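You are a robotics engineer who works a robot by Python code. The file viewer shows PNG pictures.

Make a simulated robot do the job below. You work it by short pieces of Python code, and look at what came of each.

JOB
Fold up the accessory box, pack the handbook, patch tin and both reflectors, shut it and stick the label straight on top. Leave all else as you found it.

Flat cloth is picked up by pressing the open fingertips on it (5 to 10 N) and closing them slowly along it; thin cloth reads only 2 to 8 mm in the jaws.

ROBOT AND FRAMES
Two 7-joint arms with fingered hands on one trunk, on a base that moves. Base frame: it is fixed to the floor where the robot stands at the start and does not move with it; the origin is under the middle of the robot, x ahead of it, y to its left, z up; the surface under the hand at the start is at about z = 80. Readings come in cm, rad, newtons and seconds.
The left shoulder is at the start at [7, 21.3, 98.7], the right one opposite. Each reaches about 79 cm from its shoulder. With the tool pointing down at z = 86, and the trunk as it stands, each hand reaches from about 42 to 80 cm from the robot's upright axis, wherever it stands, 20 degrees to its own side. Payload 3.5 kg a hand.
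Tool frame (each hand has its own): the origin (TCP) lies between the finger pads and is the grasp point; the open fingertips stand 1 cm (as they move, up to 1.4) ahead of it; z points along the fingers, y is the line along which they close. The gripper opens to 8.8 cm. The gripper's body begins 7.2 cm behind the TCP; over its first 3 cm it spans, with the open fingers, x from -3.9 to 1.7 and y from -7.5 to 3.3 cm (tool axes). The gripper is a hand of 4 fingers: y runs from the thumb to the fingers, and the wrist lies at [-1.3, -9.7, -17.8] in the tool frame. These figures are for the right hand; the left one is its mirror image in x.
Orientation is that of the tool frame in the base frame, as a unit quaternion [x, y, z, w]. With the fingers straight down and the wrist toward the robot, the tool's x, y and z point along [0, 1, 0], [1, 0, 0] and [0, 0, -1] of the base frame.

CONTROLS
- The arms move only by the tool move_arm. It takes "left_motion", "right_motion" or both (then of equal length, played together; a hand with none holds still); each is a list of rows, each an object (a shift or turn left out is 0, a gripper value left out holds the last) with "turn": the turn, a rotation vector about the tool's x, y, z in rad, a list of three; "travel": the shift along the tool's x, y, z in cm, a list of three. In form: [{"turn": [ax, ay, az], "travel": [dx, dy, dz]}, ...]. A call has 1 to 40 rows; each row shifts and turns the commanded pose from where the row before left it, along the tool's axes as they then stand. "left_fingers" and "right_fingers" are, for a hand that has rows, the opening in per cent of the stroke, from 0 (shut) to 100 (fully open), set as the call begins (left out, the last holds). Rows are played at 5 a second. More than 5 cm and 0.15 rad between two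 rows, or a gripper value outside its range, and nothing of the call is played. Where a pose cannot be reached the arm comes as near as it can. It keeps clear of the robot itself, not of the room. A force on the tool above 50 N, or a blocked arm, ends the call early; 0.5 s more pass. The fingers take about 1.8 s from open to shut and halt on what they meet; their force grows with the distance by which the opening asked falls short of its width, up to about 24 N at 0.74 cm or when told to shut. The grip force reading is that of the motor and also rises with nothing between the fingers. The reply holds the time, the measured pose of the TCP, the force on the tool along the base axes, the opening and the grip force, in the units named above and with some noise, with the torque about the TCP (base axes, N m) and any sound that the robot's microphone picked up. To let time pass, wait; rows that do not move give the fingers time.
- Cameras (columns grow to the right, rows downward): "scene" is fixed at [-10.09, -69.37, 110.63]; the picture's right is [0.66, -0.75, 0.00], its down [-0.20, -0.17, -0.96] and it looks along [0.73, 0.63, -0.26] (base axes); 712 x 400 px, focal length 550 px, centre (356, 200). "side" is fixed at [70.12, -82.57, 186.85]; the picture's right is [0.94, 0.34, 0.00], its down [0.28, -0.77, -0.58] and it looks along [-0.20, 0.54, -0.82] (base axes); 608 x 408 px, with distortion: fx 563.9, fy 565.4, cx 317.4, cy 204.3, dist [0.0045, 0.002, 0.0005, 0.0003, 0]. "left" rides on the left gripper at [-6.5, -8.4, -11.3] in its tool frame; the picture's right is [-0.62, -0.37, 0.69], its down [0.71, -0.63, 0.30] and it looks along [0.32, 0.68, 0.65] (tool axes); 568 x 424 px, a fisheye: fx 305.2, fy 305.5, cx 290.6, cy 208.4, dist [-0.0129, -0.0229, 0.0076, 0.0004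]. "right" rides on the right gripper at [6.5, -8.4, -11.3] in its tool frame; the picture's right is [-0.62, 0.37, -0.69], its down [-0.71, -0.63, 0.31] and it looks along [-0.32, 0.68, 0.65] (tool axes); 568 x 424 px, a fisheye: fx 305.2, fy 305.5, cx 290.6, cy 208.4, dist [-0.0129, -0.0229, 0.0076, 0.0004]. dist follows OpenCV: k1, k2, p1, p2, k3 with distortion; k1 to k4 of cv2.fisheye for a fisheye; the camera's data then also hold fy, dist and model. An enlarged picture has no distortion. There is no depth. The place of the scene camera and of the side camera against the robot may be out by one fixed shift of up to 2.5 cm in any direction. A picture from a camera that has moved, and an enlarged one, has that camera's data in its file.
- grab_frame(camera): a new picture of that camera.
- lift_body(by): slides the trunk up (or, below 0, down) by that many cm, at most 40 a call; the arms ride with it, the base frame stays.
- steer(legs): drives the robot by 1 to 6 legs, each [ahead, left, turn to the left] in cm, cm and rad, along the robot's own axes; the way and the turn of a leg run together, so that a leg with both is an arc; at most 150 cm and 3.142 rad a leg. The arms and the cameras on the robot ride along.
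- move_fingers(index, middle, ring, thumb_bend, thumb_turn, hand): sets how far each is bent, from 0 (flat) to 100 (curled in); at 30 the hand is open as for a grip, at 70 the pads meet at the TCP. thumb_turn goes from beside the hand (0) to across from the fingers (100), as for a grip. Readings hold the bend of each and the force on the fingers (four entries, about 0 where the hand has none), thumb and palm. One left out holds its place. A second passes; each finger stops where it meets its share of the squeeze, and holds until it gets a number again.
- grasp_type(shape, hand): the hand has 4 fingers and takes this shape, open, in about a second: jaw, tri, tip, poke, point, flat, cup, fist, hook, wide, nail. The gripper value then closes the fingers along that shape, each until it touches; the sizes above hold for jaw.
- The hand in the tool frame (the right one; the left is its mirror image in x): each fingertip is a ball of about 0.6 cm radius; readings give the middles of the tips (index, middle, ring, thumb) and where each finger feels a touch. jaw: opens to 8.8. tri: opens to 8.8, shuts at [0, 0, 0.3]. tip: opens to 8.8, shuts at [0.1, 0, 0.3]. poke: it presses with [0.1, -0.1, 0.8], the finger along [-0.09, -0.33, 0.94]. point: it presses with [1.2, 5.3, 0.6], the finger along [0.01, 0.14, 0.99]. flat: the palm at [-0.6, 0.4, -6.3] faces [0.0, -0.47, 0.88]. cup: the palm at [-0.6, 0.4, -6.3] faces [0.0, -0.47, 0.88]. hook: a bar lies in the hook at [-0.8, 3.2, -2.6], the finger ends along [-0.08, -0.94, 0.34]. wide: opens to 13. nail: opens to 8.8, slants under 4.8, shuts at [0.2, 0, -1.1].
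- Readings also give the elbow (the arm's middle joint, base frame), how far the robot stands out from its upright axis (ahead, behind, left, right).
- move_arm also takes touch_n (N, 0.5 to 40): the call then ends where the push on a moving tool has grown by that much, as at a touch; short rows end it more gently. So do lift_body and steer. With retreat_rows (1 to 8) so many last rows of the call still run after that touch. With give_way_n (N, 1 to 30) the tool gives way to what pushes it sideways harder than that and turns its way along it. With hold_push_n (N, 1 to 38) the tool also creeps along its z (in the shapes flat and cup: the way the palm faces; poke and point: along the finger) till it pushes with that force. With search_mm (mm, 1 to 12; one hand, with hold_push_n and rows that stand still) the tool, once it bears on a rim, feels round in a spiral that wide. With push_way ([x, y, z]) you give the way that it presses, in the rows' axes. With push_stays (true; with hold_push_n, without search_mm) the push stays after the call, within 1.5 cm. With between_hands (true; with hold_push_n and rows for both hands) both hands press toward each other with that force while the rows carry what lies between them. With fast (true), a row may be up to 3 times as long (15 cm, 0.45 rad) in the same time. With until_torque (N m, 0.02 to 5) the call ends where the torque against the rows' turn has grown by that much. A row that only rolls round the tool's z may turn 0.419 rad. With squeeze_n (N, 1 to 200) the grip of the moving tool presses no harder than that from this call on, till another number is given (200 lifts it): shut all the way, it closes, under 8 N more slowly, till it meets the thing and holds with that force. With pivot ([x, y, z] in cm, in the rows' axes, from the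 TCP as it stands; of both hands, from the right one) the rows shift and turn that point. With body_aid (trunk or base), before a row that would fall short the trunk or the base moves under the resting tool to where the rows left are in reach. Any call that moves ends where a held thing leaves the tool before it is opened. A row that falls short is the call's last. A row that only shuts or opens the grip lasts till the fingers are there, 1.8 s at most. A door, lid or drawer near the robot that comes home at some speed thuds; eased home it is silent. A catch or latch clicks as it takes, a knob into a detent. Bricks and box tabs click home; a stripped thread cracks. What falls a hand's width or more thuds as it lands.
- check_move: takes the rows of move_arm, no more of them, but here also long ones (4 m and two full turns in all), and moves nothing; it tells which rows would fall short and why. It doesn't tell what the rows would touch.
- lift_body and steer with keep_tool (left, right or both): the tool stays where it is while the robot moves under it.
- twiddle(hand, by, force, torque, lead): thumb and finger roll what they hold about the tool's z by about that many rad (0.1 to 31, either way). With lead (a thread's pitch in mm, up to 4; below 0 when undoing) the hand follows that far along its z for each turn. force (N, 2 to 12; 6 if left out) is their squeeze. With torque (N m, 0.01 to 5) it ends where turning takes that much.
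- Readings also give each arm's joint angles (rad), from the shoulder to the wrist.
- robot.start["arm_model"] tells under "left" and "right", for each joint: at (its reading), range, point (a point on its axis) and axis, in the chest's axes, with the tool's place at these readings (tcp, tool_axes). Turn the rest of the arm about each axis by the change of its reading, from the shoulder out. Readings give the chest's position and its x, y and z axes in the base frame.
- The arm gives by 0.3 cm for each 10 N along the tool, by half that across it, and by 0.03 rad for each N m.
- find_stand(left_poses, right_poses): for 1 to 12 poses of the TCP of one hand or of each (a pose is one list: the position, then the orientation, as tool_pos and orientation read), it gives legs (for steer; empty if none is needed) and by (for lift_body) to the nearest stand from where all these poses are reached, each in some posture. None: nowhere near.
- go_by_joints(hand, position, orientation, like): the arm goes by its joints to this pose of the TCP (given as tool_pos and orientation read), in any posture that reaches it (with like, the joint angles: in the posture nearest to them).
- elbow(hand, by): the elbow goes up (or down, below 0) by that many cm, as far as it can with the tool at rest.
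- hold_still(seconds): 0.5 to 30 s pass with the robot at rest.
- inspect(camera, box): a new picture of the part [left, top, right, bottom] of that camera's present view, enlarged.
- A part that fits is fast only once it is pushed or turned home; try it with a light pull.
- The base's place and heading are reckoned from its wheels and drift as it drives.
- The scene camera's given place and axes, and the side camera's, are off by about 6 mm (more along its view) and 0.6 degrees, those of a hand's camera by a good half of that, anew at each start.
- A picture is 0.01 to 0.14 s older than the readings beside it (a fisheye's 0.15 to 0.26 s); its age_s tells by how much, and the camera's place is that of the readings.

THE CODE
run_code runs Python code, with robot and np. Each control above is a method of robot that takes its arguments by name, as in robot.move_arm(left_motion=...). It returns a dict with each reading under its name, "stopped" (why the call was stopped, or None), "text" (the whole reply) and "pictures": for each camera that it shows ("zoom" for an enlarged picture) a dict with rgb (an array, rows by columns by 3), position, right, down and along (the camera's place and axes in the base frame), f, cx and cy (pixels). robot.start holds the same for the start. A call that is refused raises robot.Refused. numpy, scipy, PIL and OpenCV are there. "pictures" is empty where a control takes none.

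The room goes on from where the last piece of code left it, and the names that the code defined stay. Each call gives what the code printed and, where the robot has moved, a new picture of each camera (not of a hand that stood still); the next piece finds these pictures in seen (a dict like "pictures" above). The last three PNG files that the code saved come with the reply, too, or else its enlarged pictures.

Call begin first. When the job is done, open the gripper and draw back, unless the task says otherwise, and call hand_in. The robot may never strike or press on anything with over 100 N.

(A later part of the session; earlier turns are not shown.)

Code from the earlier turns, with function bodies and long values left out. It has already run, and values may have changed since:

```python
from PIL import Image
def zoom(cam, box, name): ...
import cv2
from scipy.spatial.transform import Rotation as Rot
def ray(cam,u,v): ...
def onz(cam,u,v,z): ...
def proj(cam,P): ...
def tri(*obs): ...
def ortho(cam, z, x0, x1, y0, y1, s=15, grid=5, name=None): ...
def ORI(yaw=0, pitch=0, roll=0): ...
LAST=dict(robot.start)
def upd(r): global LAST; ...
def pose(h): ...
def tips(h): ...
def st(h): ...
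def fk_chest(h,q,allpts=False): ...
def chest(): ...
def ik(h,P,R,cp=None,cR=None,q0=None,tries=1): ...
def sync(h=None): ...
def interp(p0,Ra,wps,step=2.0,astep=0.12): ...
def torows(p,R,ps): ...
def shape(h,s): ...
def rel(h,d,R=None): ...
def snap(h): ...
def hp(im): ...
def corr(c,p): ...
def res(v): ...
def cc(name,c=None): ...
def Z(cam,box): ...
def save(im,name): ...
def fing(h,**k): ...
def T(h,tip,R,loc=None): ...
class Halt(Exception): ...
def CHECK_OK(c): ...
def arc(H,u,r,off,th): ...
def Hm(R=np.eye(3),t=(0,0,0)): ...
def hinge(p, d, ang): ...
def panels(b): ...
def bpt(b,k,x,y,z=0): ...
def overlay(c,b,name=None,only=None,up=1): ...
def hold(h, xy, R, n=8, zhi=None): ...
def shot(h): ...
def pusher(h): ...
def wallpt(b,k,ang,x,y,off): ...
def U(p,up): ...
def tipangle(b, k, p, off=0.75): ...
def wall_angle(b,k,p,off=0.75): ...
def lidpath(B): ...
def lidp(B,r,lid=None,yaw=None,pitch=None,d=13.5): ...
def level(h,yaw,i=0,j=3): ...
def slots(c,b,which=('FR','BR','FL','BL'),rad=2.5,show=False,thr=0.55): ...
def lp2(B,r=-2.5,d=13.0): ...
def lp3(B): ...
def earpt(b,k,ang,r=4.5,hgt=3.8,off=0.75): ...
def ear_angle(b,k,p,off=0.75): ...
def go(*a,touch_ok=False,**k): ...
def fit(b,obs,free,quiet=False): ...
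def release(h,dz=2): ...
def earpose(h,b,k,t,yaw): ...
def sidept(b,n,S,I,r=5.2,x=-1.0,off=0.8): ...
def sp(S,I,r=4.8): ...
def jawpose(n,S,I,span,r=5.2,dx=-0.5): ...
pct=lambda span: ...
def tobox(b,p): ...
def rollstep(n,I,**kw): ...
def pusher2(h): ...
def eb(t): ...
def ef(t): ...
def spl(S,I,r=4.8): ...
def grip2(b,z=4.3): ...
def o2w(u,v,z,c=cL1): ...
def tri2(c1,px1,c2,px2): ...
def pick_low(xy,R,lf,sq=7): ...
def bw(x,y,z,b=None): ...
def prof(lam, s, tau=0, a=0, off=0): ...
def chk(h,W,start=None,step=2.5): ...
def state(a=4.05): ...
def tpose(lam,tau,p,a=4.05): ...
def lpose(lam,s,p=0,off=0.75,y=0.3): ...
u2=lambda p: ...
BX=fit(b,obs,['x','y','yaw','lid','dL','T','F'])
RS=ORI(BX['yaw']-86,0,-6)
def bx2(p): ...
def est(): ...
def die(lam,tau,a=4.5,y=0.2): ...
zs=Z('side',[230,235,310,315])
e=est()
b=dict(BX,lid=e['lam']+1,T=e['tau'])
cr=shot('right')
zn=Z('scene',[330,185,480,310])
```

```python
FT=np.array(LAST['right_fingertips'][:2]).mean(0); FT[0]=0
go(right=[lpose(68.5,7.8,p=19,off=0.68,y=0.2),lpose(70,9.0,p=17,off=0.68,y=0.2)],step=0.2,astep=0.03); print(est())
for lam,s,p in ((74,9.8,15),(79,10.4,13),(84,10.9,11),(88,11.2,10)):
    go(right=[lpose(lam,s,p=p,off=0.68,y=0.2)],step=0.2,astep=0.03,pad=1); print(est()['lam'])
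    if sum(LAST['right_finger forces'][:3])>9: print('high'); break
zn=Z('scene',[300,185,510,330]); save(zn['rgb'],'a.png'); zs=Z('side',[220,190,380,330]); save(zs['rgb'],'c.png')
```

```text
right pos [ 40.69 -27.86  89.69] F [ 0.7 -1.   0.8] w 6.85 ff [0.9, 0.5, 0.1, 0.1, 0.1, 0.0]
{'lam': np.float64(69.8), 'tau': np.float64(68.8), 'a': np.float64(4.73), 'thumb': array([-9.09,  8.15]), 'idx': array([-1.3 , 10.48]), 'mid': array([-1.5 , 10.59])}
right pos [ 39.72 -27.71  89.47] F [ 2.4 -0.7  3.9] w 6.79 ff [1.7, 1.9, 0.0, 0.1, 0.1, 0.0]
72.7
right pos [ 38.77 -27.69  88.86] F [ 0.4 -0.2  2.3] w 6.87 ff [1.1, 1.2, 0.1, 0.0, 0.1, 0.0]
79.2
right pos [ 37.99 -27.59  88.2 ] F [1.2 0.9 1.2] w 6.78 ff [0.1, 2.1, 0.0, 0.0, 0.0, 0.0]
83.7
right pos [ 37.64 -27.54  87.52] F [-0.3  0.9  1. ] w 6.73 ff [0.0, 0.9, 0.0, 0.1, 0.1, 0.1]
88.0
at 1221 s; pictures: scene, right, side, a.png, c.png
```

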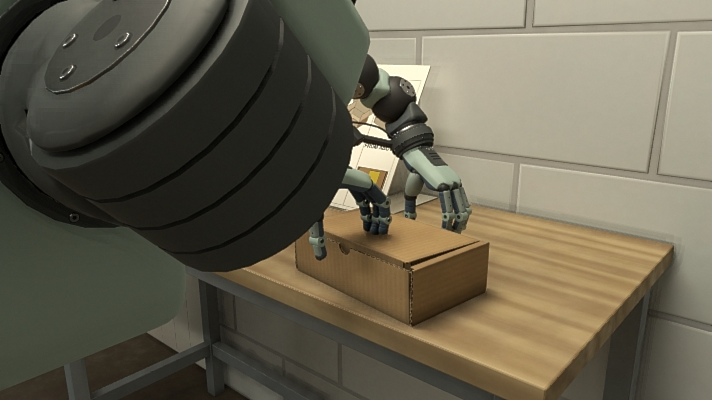

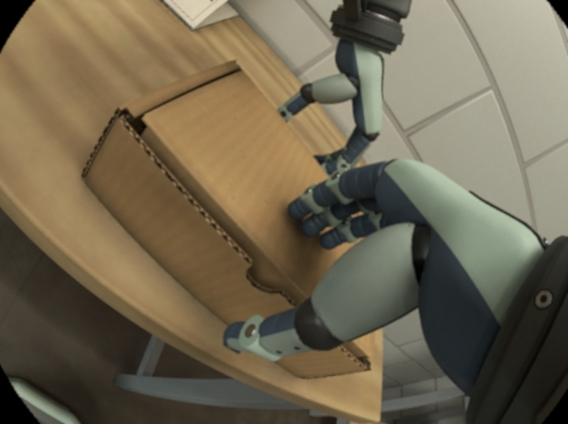

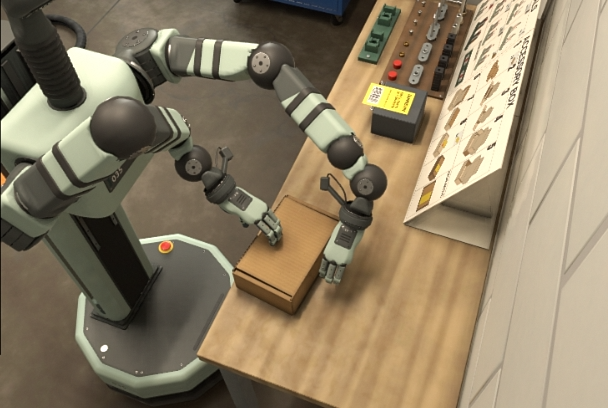

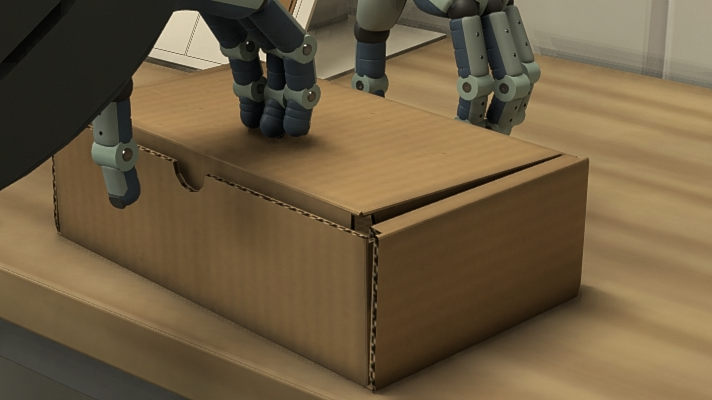

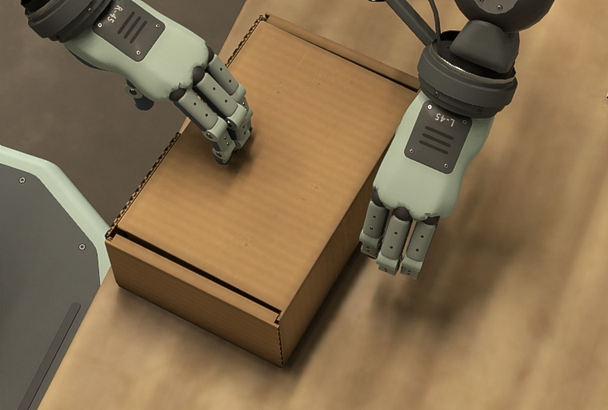

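```python
go(left=[(bw(9,2,10),RS),(bw(6,22,14),ORI(-85,10))],step=1.5)
for i in range(7):
    go(right=[rel('right',(0,0,-0.2))],step=0.1,pad=1); print(np.round(tips('right')[:3,2],2))
    if LAST['right_contact_force'][2]>7 or sum(LAST['right_finger forces'][:3])>7: break
zn=Z('scene',[290,185,500,335]); save(zn['rgb'],'a.png')
```

```text
left pos [54.65 -7.78 94.07] F [-0.5  0.6 -0.2] w 4.32 ff [0.1, 0.1, 0.0, 0.1, 0.0, 0.0]
right pos [ 37.7  -27.5   87.27] F [0.  0.7 0.7] w 6.79 ff [0.1, 1.5, 0.0, 0.0, 0.1, 0.0]
[87.77 87.73 88.06]
right pos [ 37.72 -27.43  86.98] F [ 0.2 -0.4  2.3] w 6.76 ff [0.1, 1.6, 0.0, 0.0, 0.1, 0.1]
[87.48 87.44 87.77]
right pos [ 37.73 -27.37  86.77] F [-0.7 -0.5  1.2] w 6.79 ff [0.0, 1.3, 0.0, 0.0, 0.0, 0.0]
[87.27 87.08 87.56]
right pos [ 37.61 -27.5   86.65] F [0.6 0.4 0.5] w 6.7 ff [0.0, 1.3, 0.0, 0.1, 0.0, 0.0]
[87.15 87.05 87.44]
right pos [ 37.59 -27.5   86.63] F [-1.4  1.   7.5] w 6.72 ff [0.0, 6.7, 0.0, 0.0, 0.1, 0.0]
[87.15 87.06 87.45]
at 1229 s; pictures: scene, right, left, side, a.png
```

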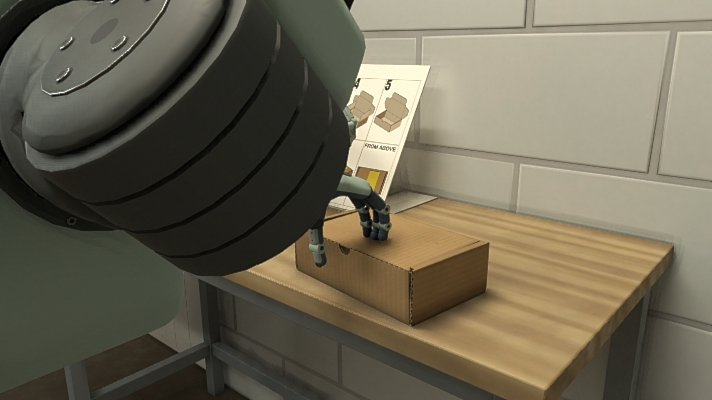

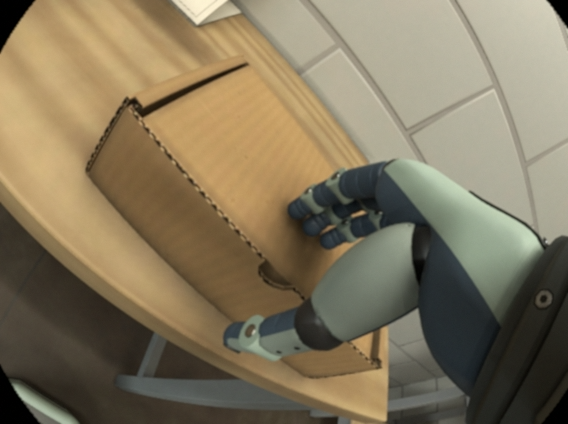

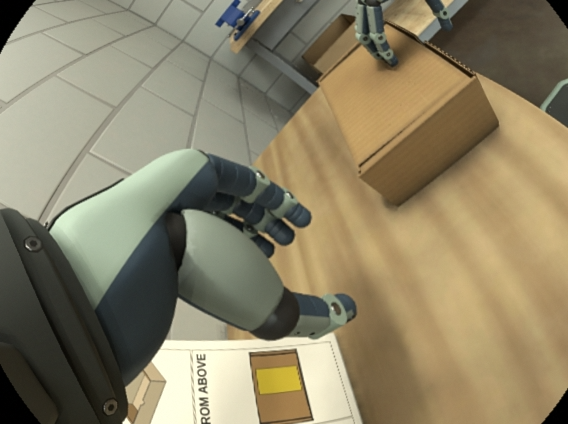

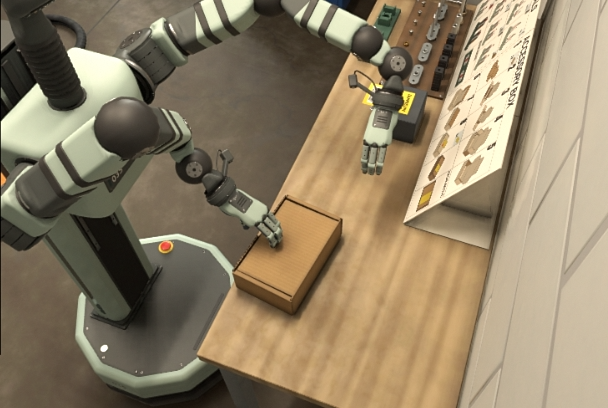

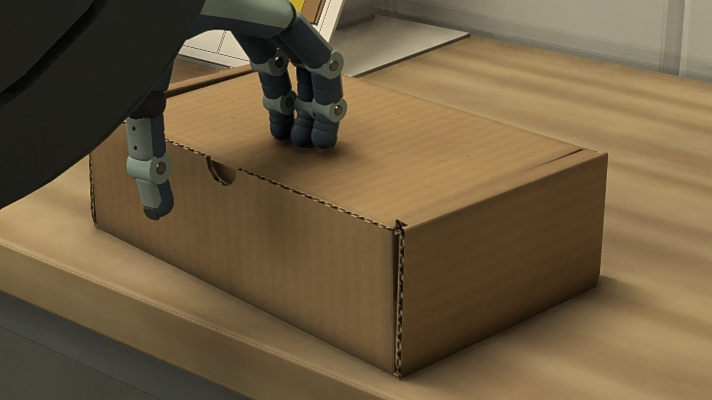

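```python
upd(robot.hold_still(seconds=6))
go(right=[rel('right',(4.5,-0.3,0.05))],step=0.3,pad=2)
go(right=[rel('right',(0,0,1.5))],step=0.2,pad=2)
go(right=[rel('right',(-2,0,7))],step=1.2,pad=2)
upd(robot.hold_still(seconds=5))
zn=Z('scene',[290,170,520,335]); save(zn['rgb'],'a.png'); zs=Z('side',[220,180,380,330]); save(zs['rgb'],'c.png'); cl=shot('left'); cr=shot('right')
```

```text
right pos [ 42.19 -27.66  86.79] F [-2.7 -0.5  6.9] w 6.76 ff [0.0, 6.8, 0.0, 0.0, 2.4, 0.0]
right pos [ 42.09 -27.67  87.88] F [0.3 0.3 0.6] w 6.71 ff [0.0, 0.0, 0.0, 0.0, 0.0, 0.0]
right pos [ 40.04 -27.7   94.76] F [-0.6  0.9 -0.3] w 6.71 ff [0.0, 0.1, 0.0, 0.1, 0.0, 0.0]
at 1248 s; pictures: scene, right, side, a.png, c.png
```

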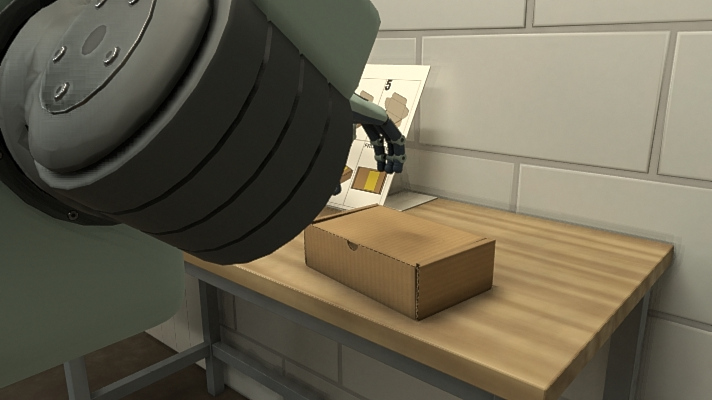

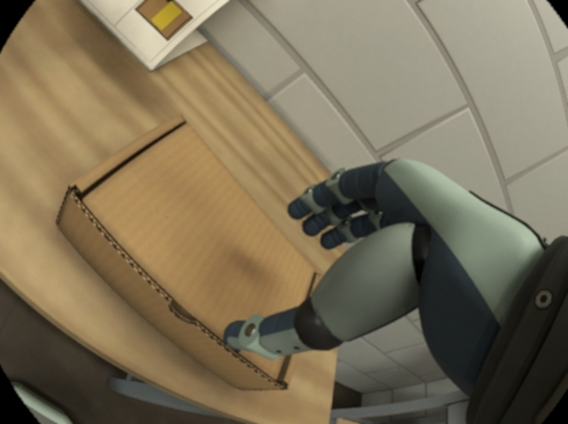

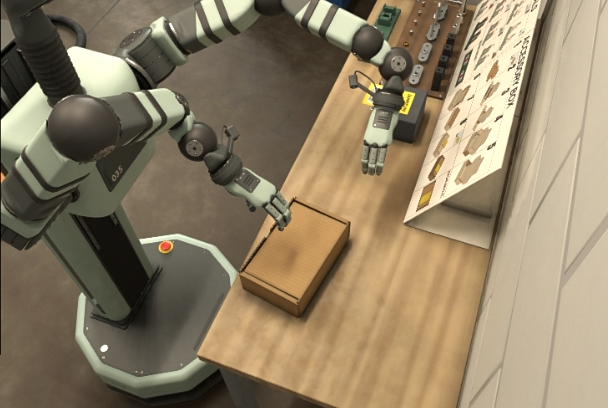

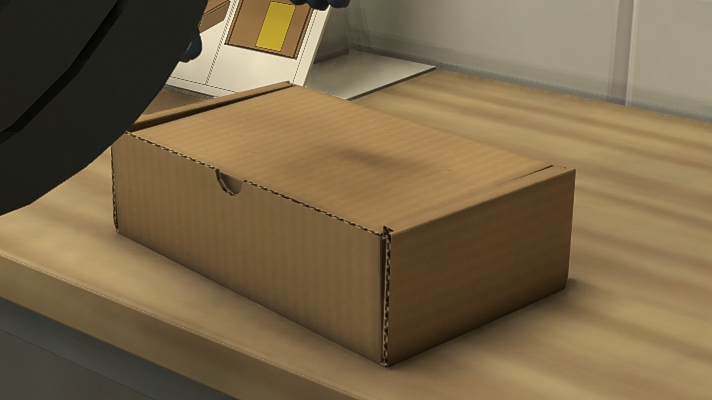

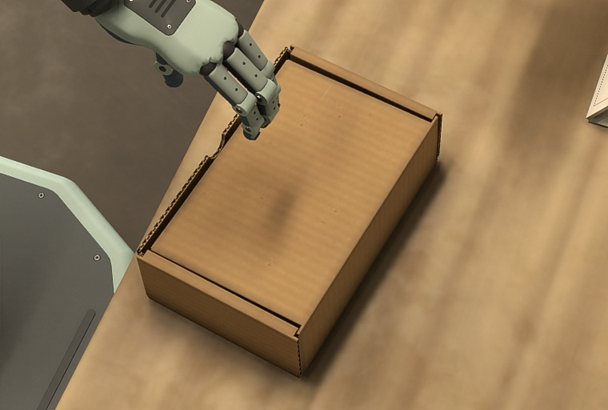

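```python
go(right=[((38,-52,100),ORI(40,10))],left=[((44,-8,96),ORI(-10,25))],lf=40,pad=4)
z1=Z('left',[120,0,420,200]); save(z1['rgb'],'a.png')
z2=Z('side',[345,70,435,150]); save(z2['rgb'],'b.png')
z3=Z('side',[400,60,520,250]); save(np.ascontiguousarray(np.rot90(z3['rgb'])),'c.png')
```

```text
left pos [44.08 -8.14 96.19] F [0.4 0.2 0.3] w 3.6 ff [0.0, 0.0, 0.0, 0.0, 0.0, 0.1]
right pos [ 37.89 -51.99  99.66] F [0.2 0.1 0.4] w 6.71 ff [0.1, 0.0, 0.0, 0.0, 0.1, 0.0]
at 1252 s; pictures: scene, right, left, side, a.png, b.png, c.png
```

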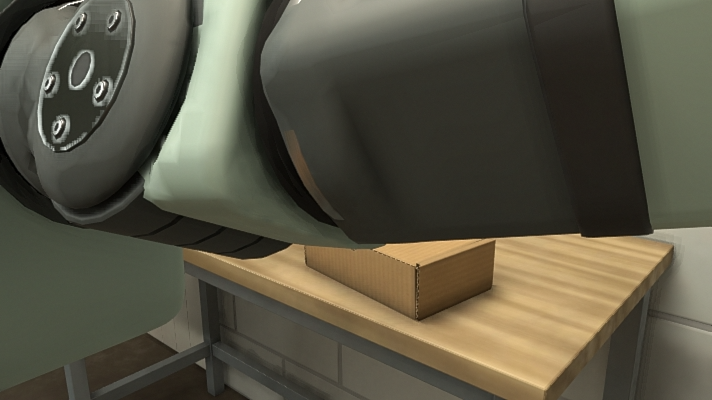

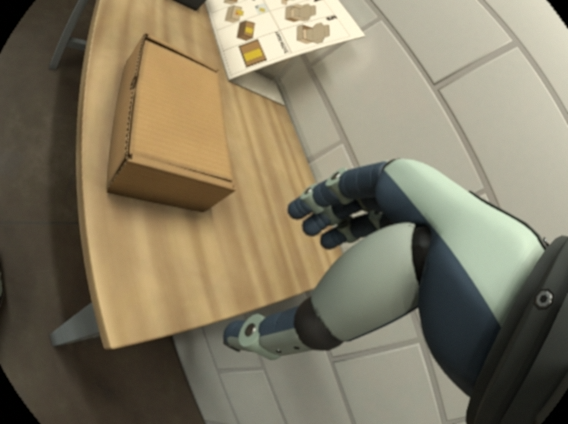

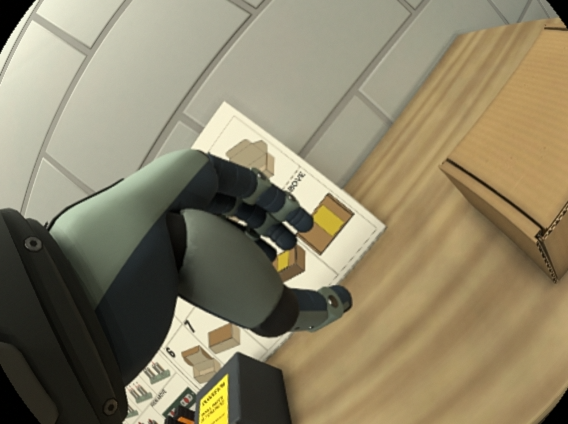

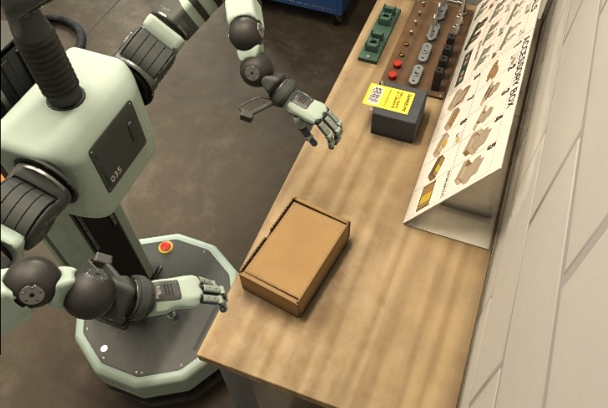

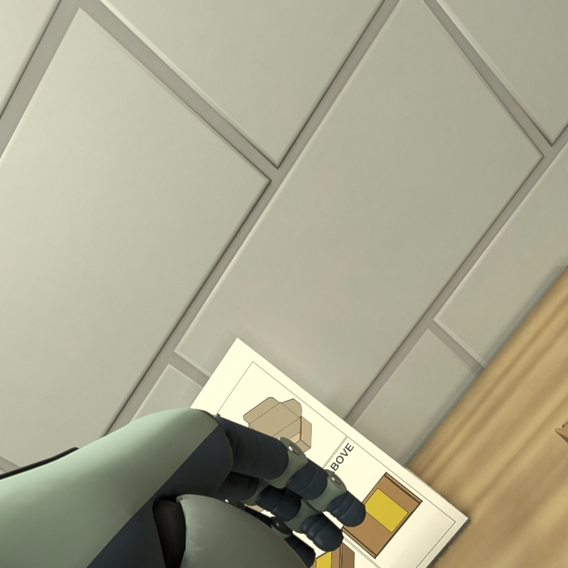

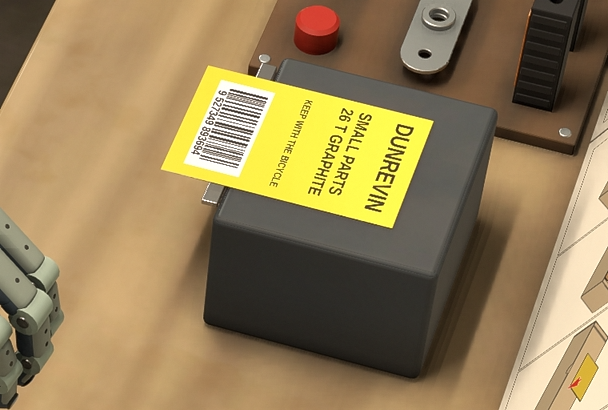

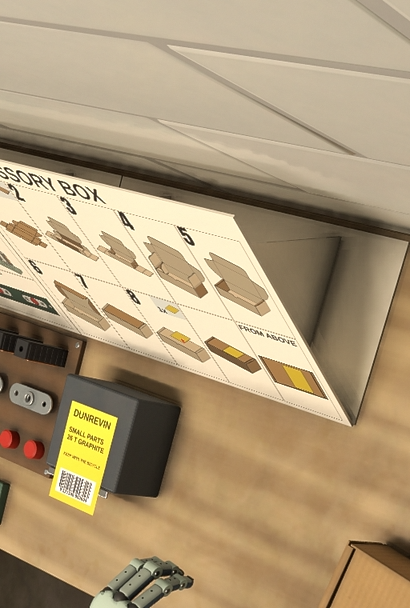

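```python
go(left=[((42,22,95),ORI(5,15))],pad=4)
c=shot('left'); cLab=c
def zoom_at(h,c,P,half):
    uv=proj(c,np.array([P],float))[0]; return Z(h,[uv[0]-half,uv[1]-half,uv[0]+half,uv[1]+half])
z1=zoom_at('left',c,(66,1,85),62); save(np.array(Image.fromarray(z1['rgb']).rotate(-42,resample=Image.BICUBIC,expand=True)),'a.png')
ortho(c,87.45,42,62,9,29,s=36,grid=1,name='b.png')
```

```text
left pos [42.08 22.06 95.2 ] F [ 0.   0.2 -0.9] w 3.6 ff [0.1, 0.0, 0.1, 0.1, 0.1, 0.1]
Traceback (most recent call last):
  File "code167", line 5, in <module>
    z1=zoom_at('left',c,(66,1,85),62); save(np.array(Image.fromarray(z1['rgb']).rotate(-42,resample=Image.BICUBIC,expand=True)),'a.png')
  File "code167", line 4, in zoom_at
    uv=proj(c,np.array([P],float))[0]; return Z(h,[uv[0]-half,uv[1]-half,uv[0]+half,uv[1]+half])
                                              ~^^^^^^^^^^^^^^^^^^^^^^^^^^^^^^^^^^^^^^^^^^^^^^^^^
  File "code13", line 3, in Z
    r=robot.inspect(camera=cam,box=[int(b) for b in box]); return corr(r['pictures']['zoom'],CAL[cam])
Refused: -21 is not a number from 0 to 424
at 1255 s; pictures: scene, left, side
```

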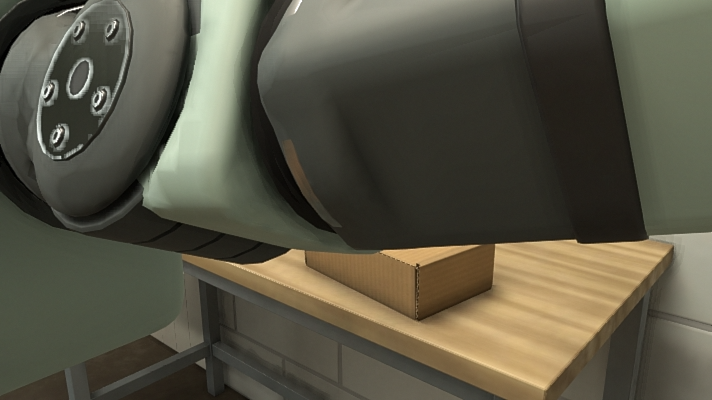

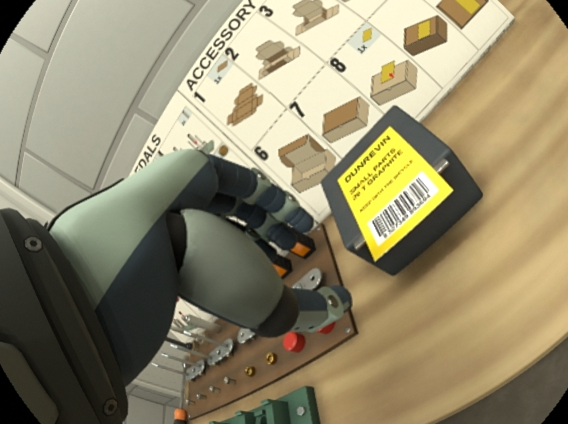

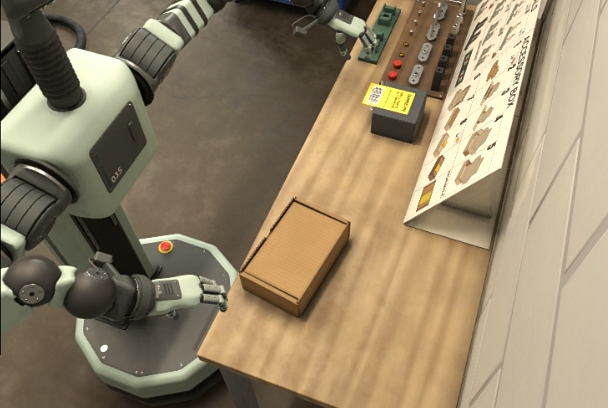

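```python
ortho(cLab,87.45,42,62,9,29,s=36,grid=1,name='b.png')
go(left=[((44,13,95),ORI(-5,15))],pad=4)
c=shot('left')
def zoom_at(h,c,P,half):
    uv=proj(c,np.array([P],float))[0]; uv=np.clip(uv,[half,half],[567-half,423-half]); return Z(h,[uv[0]-half,uv[1]-half,uv[0]+half,uv[1]+half])
z1=zoom_at('left',c,(66.5,-0.5,85),72); save(np.array(Image.fromarray(z1['rgb']).rotate(-45,resample=Image.BICUBIC,expand=True)),'a.png')
```

```text
left pos [43.88 13.03 95.04] F [-0.1 -0.3  0.4] w 3.6 ff [0.0, 0.0, 0.0, 0.1, 0.0, 0.0]
at 1257 s; pictures: scene, left, side, b.png, a.png
```

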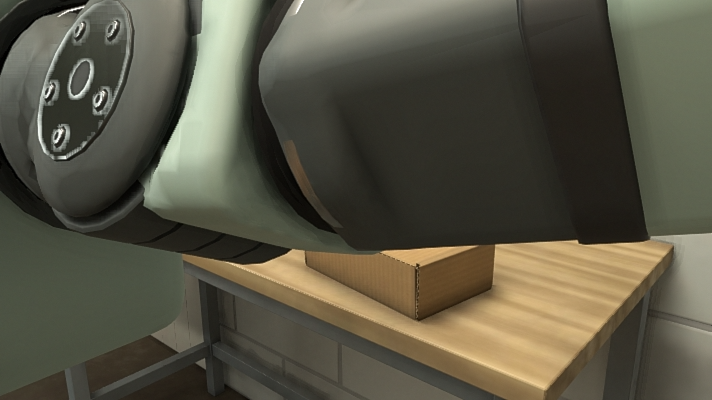

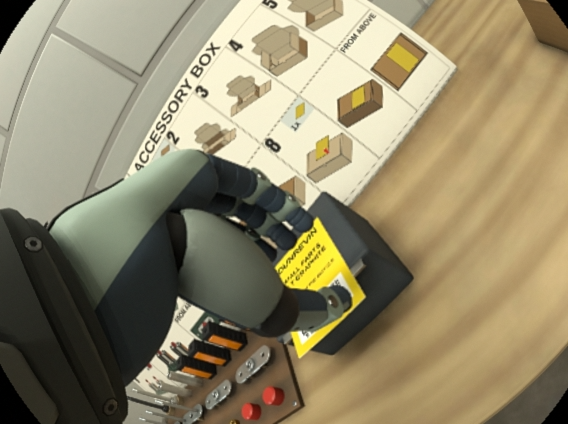

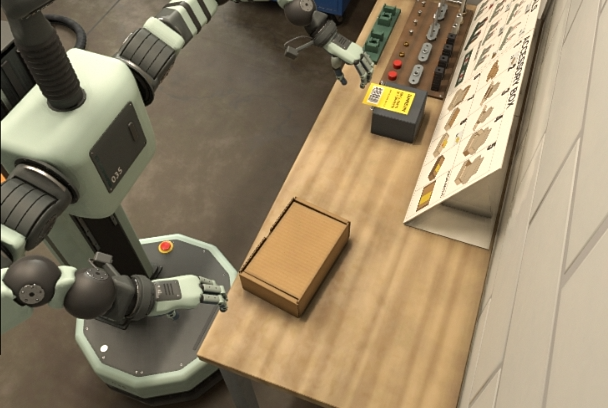

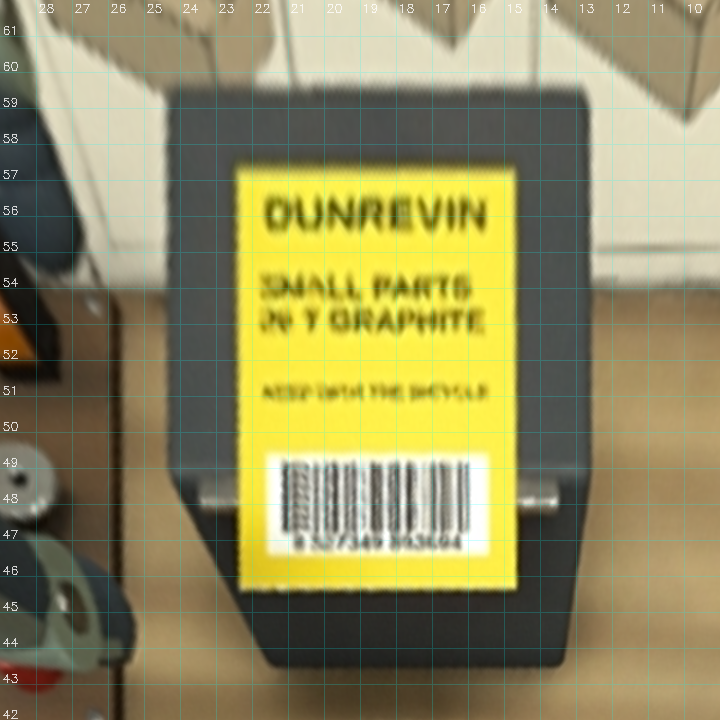

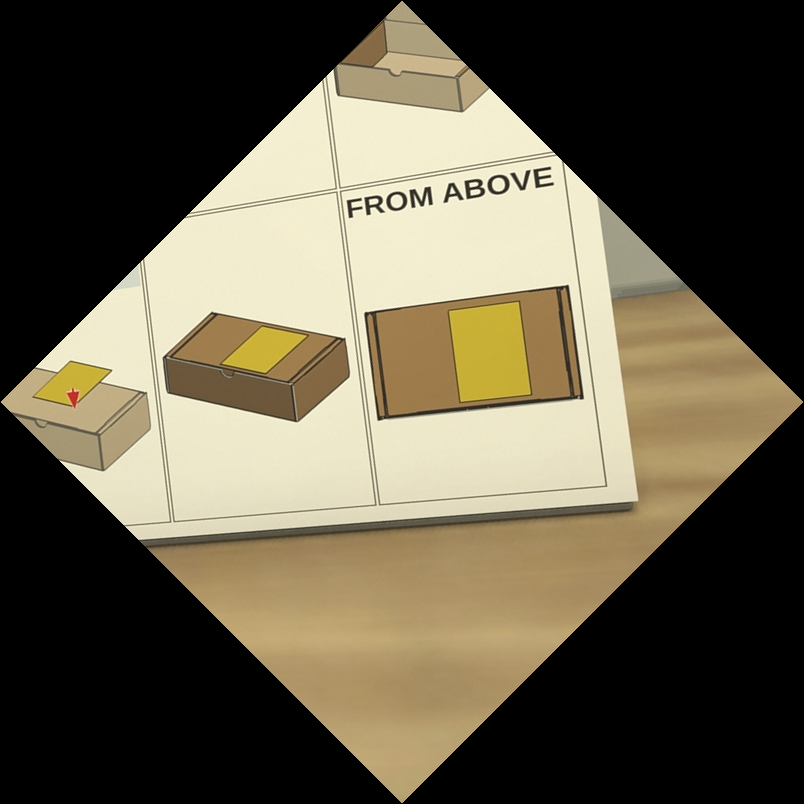

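```python
Hh=cv2.getPerspectiveTransform(np.float32([(365,312),(569,286),(583,399),(378,420)]),np.float32([(6.85,11.05),(6.85,-11.05),(-6.85,-11.05),(-6.85,11.05)]))
print(cv2.perspectiveTransform(np.float32([[(449,310),(520,301),(531,395),(459,403)]]),Hh).round(2))
def pq(P,R): return [float(v) for v in P]+[float(v) for v in Rot.from_matrix(R).as_quat()]
Lp=[pq((46.6,18.5,87.5),ORI(0,70)),pq((40,18.5,90),ORI(0,70)),pq((40,18.5,95),ORI(0,70))]
Lq=[pq((41,-30,90.5),ORI(-10,70)),pq((41,-30,89),ORI(-10,78)),pq((36,-29,91),ORI(-10,78))]
print(robot.find_stand(left_poses=Lp+Lq)['text'])
for base in [(-19,-21),(-22,-18),(-16,-25),(-20,-5),(-22,-36)]:
    cp=np.array([base[0],base[1],106.8]); out=[]
    for P,R in [((46.6,18.5,87.5),ORI(0,70)),((41,-30,89),ORI(-10,78))]:
        q,e,pts=ik('left',P,R,cp=cp,tries=5); out.append((np.round(q,2).tolist(),round(e,2),pts[3].round(0).tolist()))
    print(base,out)
```

```text
[[[ 5.78  1.82]
  [ 5.79 -5.81]
  [-5.72 -5.75]
  [-5.78  1.96]]]
legs: [[-7.5, 0.0, 0.0]]
by: 0.0
(-19, -21) [([0.95, 1.0, 1.5, 1.26, -0.99, 0.17, -1.76], np.float64(0.0), [3.0, 24.0, 96.0]), ([0.73, -0.05, 1.7, 1.17, -1.2, 0.17, -2.68], np.float64(0.0), [8.0, -4.0, 85.0])]
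(-22, -18) [([1.03, 0.89, 1.44, 1.16, -0.98, 0.22, -1.74], np.float64(0.0), [2.0, 24.0, 96.0]), ([1.41, -0.33, 0.4, 0.91, -1.03, 1.44, -1.47], np.float64(0.0), [12.0, -7.0, 100.0])]
(-16, -25) [([0.88, 1.11, 1.55, 1.29, -1.01, 0.1, -1.71], np.float64(0.0), [3.0, 22.0, 97.0]), ([1.68, -0.19, 0.66, 1.58, 0.58, 1.91, -0.07], np.float64(0.0), [19.0, -11.0, 108.0])]
(-20, -5) [([0.92, 0.74, 1.57, 1.44, -1.07, 0.38, -2.17], np.float64(0.0), [6.0, 34.0, 92.0]), ([1.08, -0.37, 1.16, 0.73, -1.06, 0.7, -2.12], np.float64(4.83), [10.0, 3.0, 93.0])]
(-22, -36) [([1.31, 0.5, -0.65, 0.47, -0.02, 1.2, 0.78], np.float64(0.0), [8.0, 1.0, 98.0]), ([0.76, 0.39, 1.73, 1.45, -1.11, 0.17, -2.51], np.float64(0.0), [5.0, -6.0, 87.0])]
at 1257 s; pictures: scene, side
```

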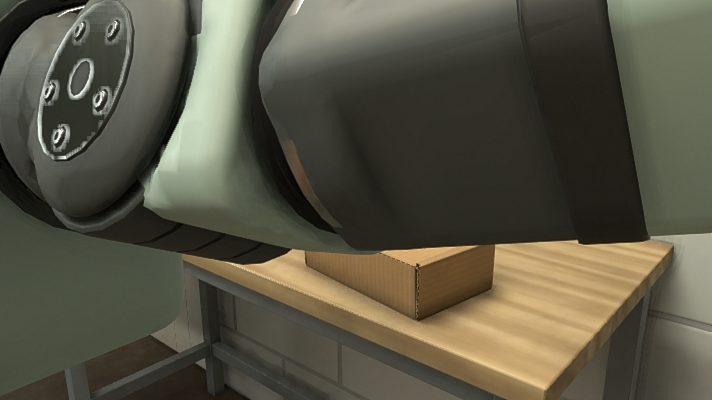

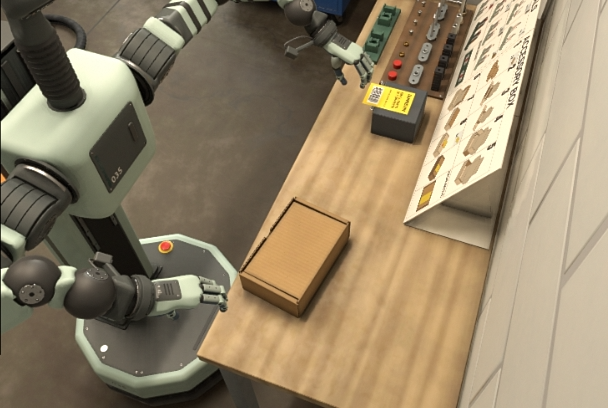

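```python
go(right=[((40,-62,100),ORI(40,10))],quiet=True)
r=upd(robot.steer(legs=[[-16,0,0],[0,13,0]])); upd(robot.hold_still(seconds=0.7)); sync(); print(LAST['robot x, y, heading'],r['stopped'],pose('left')[0],pose('right')[0])
print(LAST['left_joint angles'])
RP=ORI(0,70)
print(chk('left',[((36,19,93),ORI(0,45)),((40,18.5,89.8),RP),((46.6,18.5,87.5),RP)]))
```

```text
[-19.57, -16.07, 0.012] None [27.45 25.95 95.15] [ 24.12 -49.31 100.19]
[2.562, 1.653, 0.983, 2.018, 1.089, 0.152, -1.314]
('every row is in reach\nleft fingertips at the last pose, as now bent (base frame): [[47.7, 18.0, 89.6], [47.7, 19.4, 89.6], [47.4, 20.8, 89.7], [45.9, 18.5, 85.1]]', 12)
at 1262 s; pictures: scene, right, left, side
```

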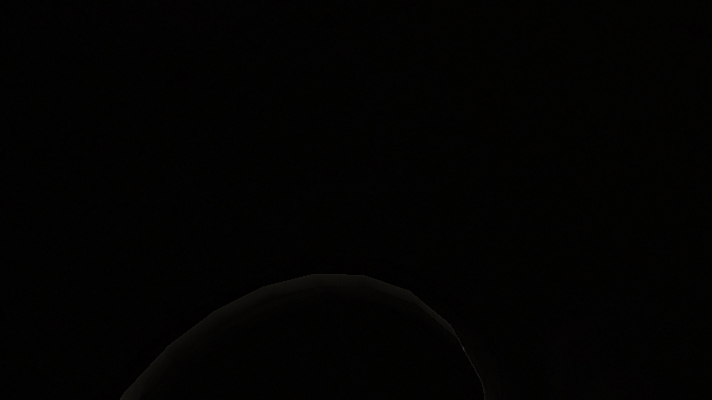

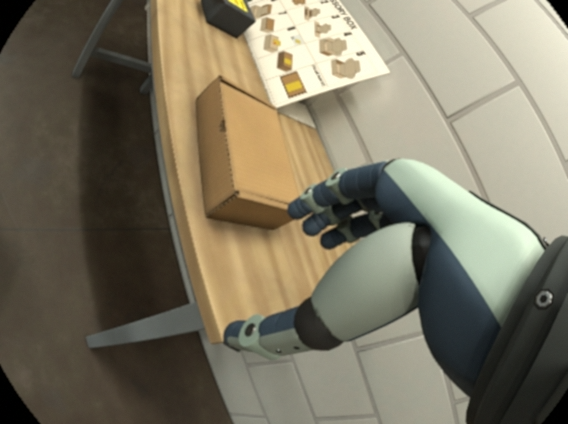

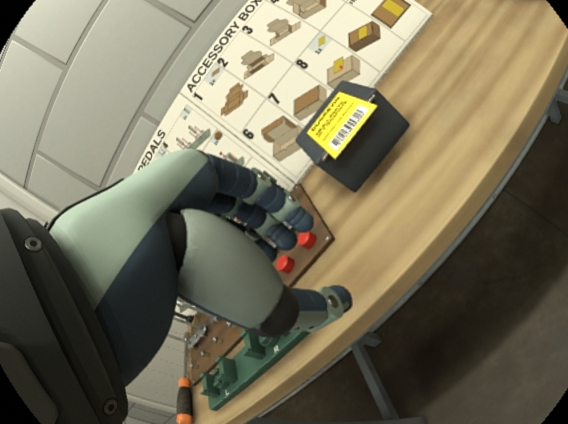

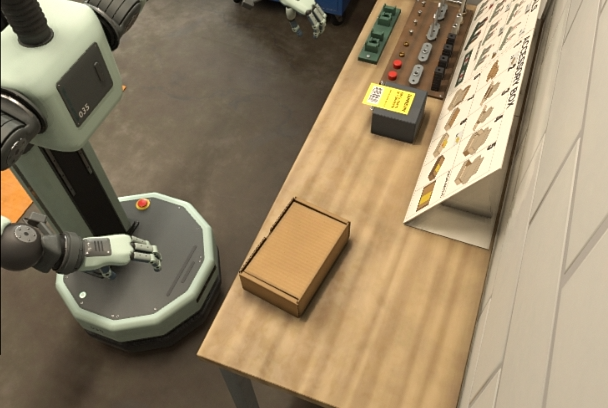

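```python
cA=shot('left')
go(left=[((36,19,93),ORI(0,45)),((40,18.3,89.8),RP)],lf=30,step=1.5,astep=0.08,pad=4)
print(LAST['left_joint angles'],LAST['left_elbow'])
cB=shot('left'); save(cv2.resize(cB['rgb'],None,fx=2,fy=2,interpolation=cv2.INTER_CUBIC),'a.png')
zB=zoom_at('left',cB,(46.5,18.5,87.4),90); save(zB['rgb'],'b.png')
ortho(cA,87.45,42,62,9,29,s=30,grid=1,name='c.png')
for P in [(45.7,14.68,87.45),(45.7,22.35,87.45)]: print(proj(zB,np.array([P]))[0])
```

```text
left pos [40.03 18.06 89.72] F [ 0.4 -0.1 -0.5] w 2.6 ff [0.1, 0.0, 0.0, 0.1, 0.0, 0.0]
[1.466, 1.014, 0.684, 1.674, -1.405, 0.518, -1.918] [3.57, 29.46, 102.29]
[342.03 140.32]
[123.57 334.1 ]
at 1265 s; pictures: scene, left, side, a.png, b.png, c.png
```

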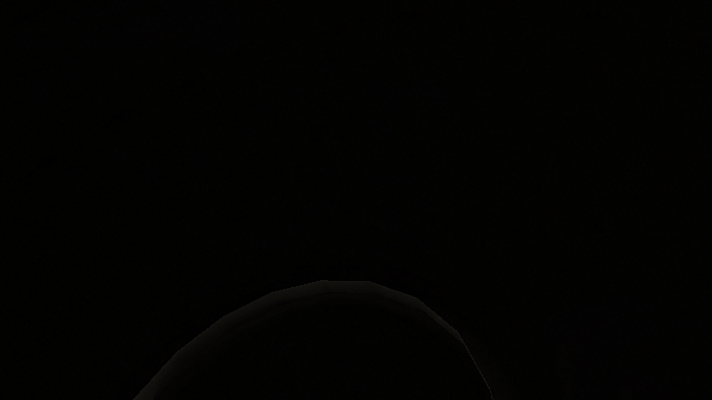

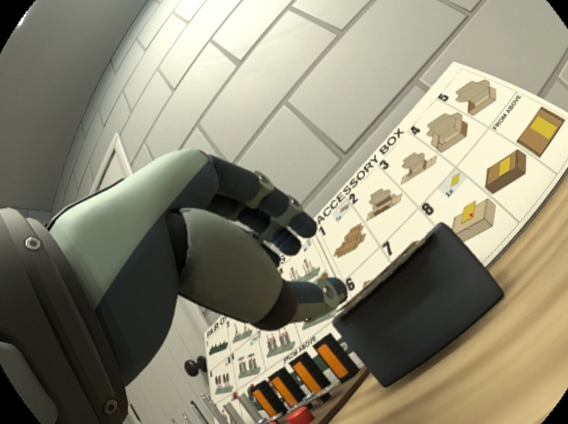

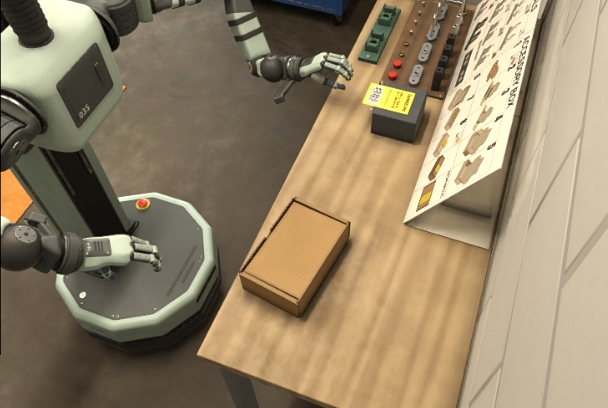

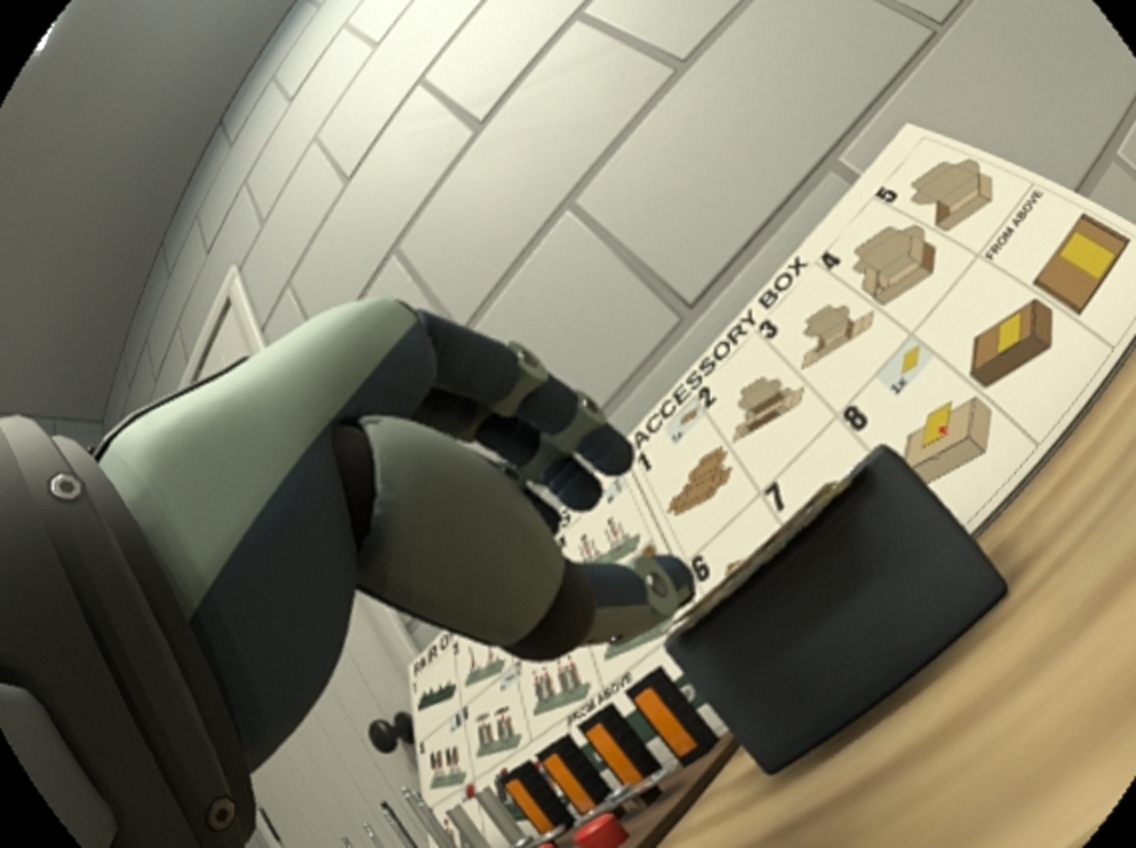

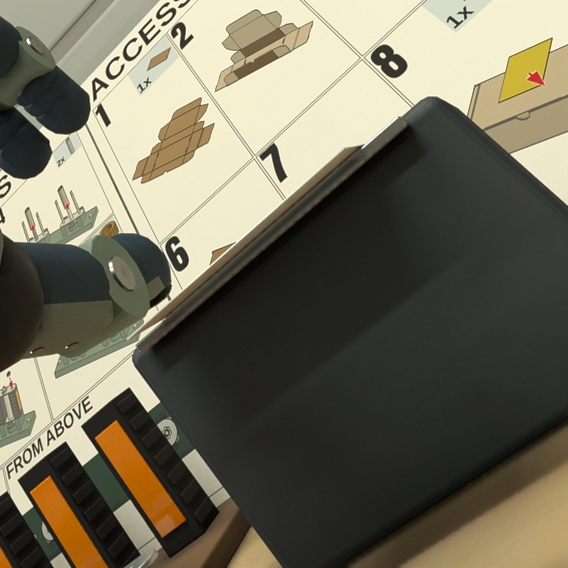

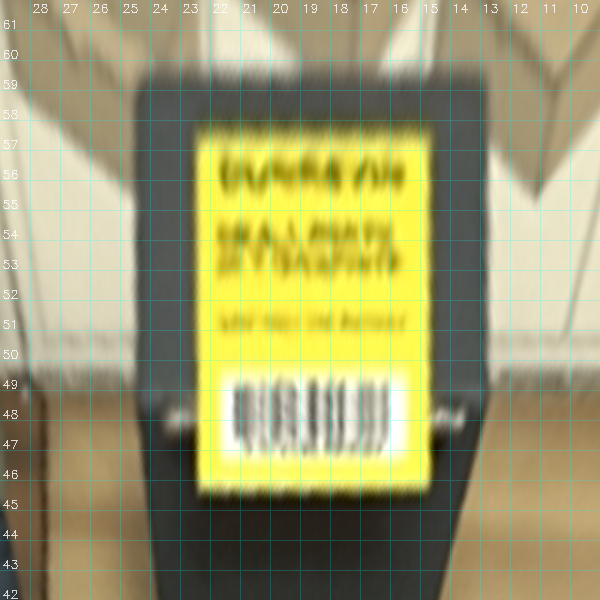

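```python
LC=[]
for (x,y),uv in (((45.6,14.68),(347,147)),((45.6,22.45),(139,331))):
    pa=proj(cA,np.array([[x,y,87.45]]))[0]; p,e=tri((cA,*pa),(zB,*uv)); print(p,e); LC.append(p)
Lc=np.mean(LC,0)
tgt=np.array([Lc[0]+1.05,Lc[1]-0.25,Lc[2]+0.0])
go(left=[T('left',tgt+np.array([-3.5,0,0.6]),RP,loc=(0,0,0.3))],step=0.8,quiet=True)
go(left=[T('left',tgt,RP,loc=(0,0,0.3))],step=0.3,touch_n=1.5,pad=2)
print(tips('left'),LAST['left_joint angles'])
c=shot('left'); z=zoom_at('left',c,tgt,85); save(z['rgb'],'b.png'); zs=Z('side',[315,55,435,145]); save(zs['rgb'],'c.png')
```

```text
[45.83 14.68 87.3 ] [0.05, 0.05]
[46.26 22.36 87.21] [0.16, 0.16]
left pos [46.73 18.14 87.3 ] F [-0.6  0.3 -0.3] w 2.6 ff [0.1, 0.1, 0.0, 0.0, 0.1, 0.1]
[[47.62 17.62 88.96]
 [47.77 19.09 88.89]
 [47.37 20.34 89.11]
 [46.32 18.21 85.5 ]] [1.288, 0.864, 0.918, 1.293, -1.203, 0.485, -1.691]
at 1270 s; pictures: scene, left, side, b.png, c.png
```

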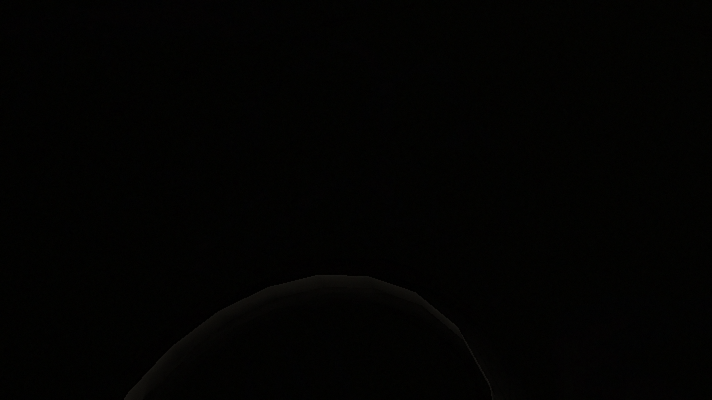

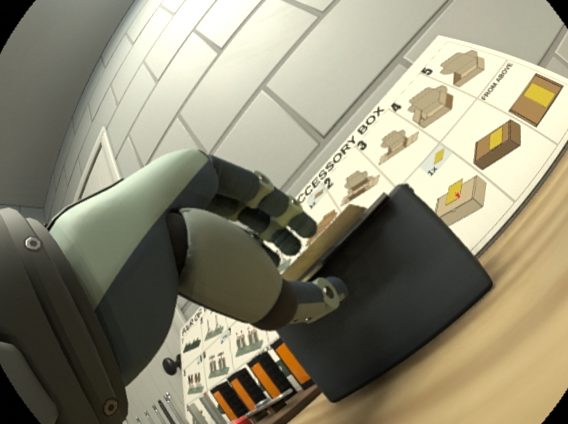

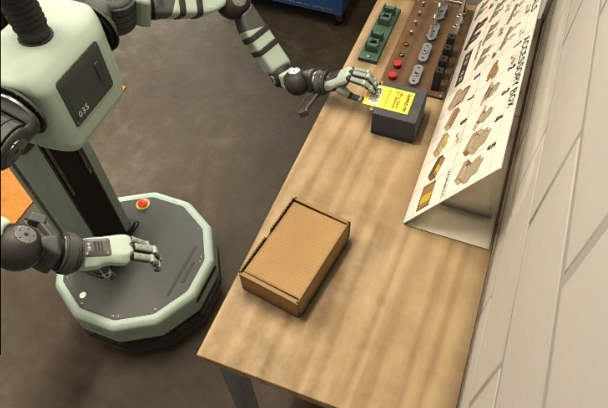

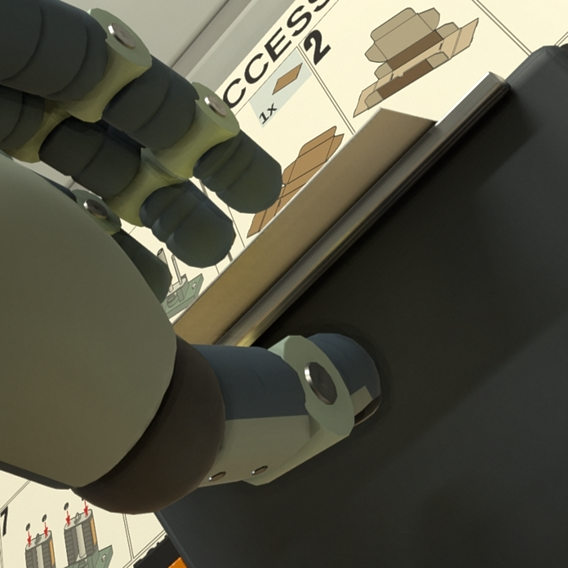

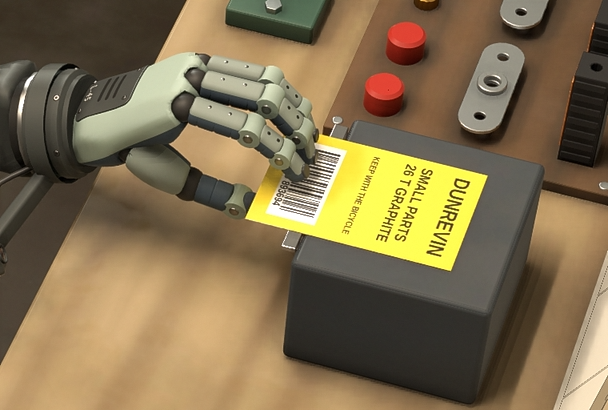

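```python
go(left=[],lf=0,pad=6,squeeze_n=12)
print(tips('left'))
zs=Z('side',[315,55,435,145]); save(zs['rgb'],'a.png')
for i in range(3):
    go(left=[rel('left',(-0.5,0,0.15))],step=0.15,pad=1)
    if np.linalg.norm(LAST['left_contact_force'])>6: break
c=shot('left'); z=zoom_at('left',c,tgt,85); save(z['rgb'],'b.png'); zs=Z('side',[315,55,435,145]); save(zs['rgb'],'c.png')
```

```text
left pos [46.72 18.11 87.38] F [0.5 0.3 1.9] w 0.15 ff [6.9, 2.1, 2.0, 0.0, 8.4, 0.1]
[[47.26 17.59 87.96]
 [47.31 19.06 87.97]
 [46.96 20.41 88.09]
 [46.73 18.15 87.12]]
left pos [46.61 18.1  87.39] F [8.7 0.6 0. ] w 0.12 ff [5.8, 1.9, 1.5, 0.0, 8.4, 0.0]
at 1274 s; pictures: scene, left, side, a.png, b.png, c.png
```

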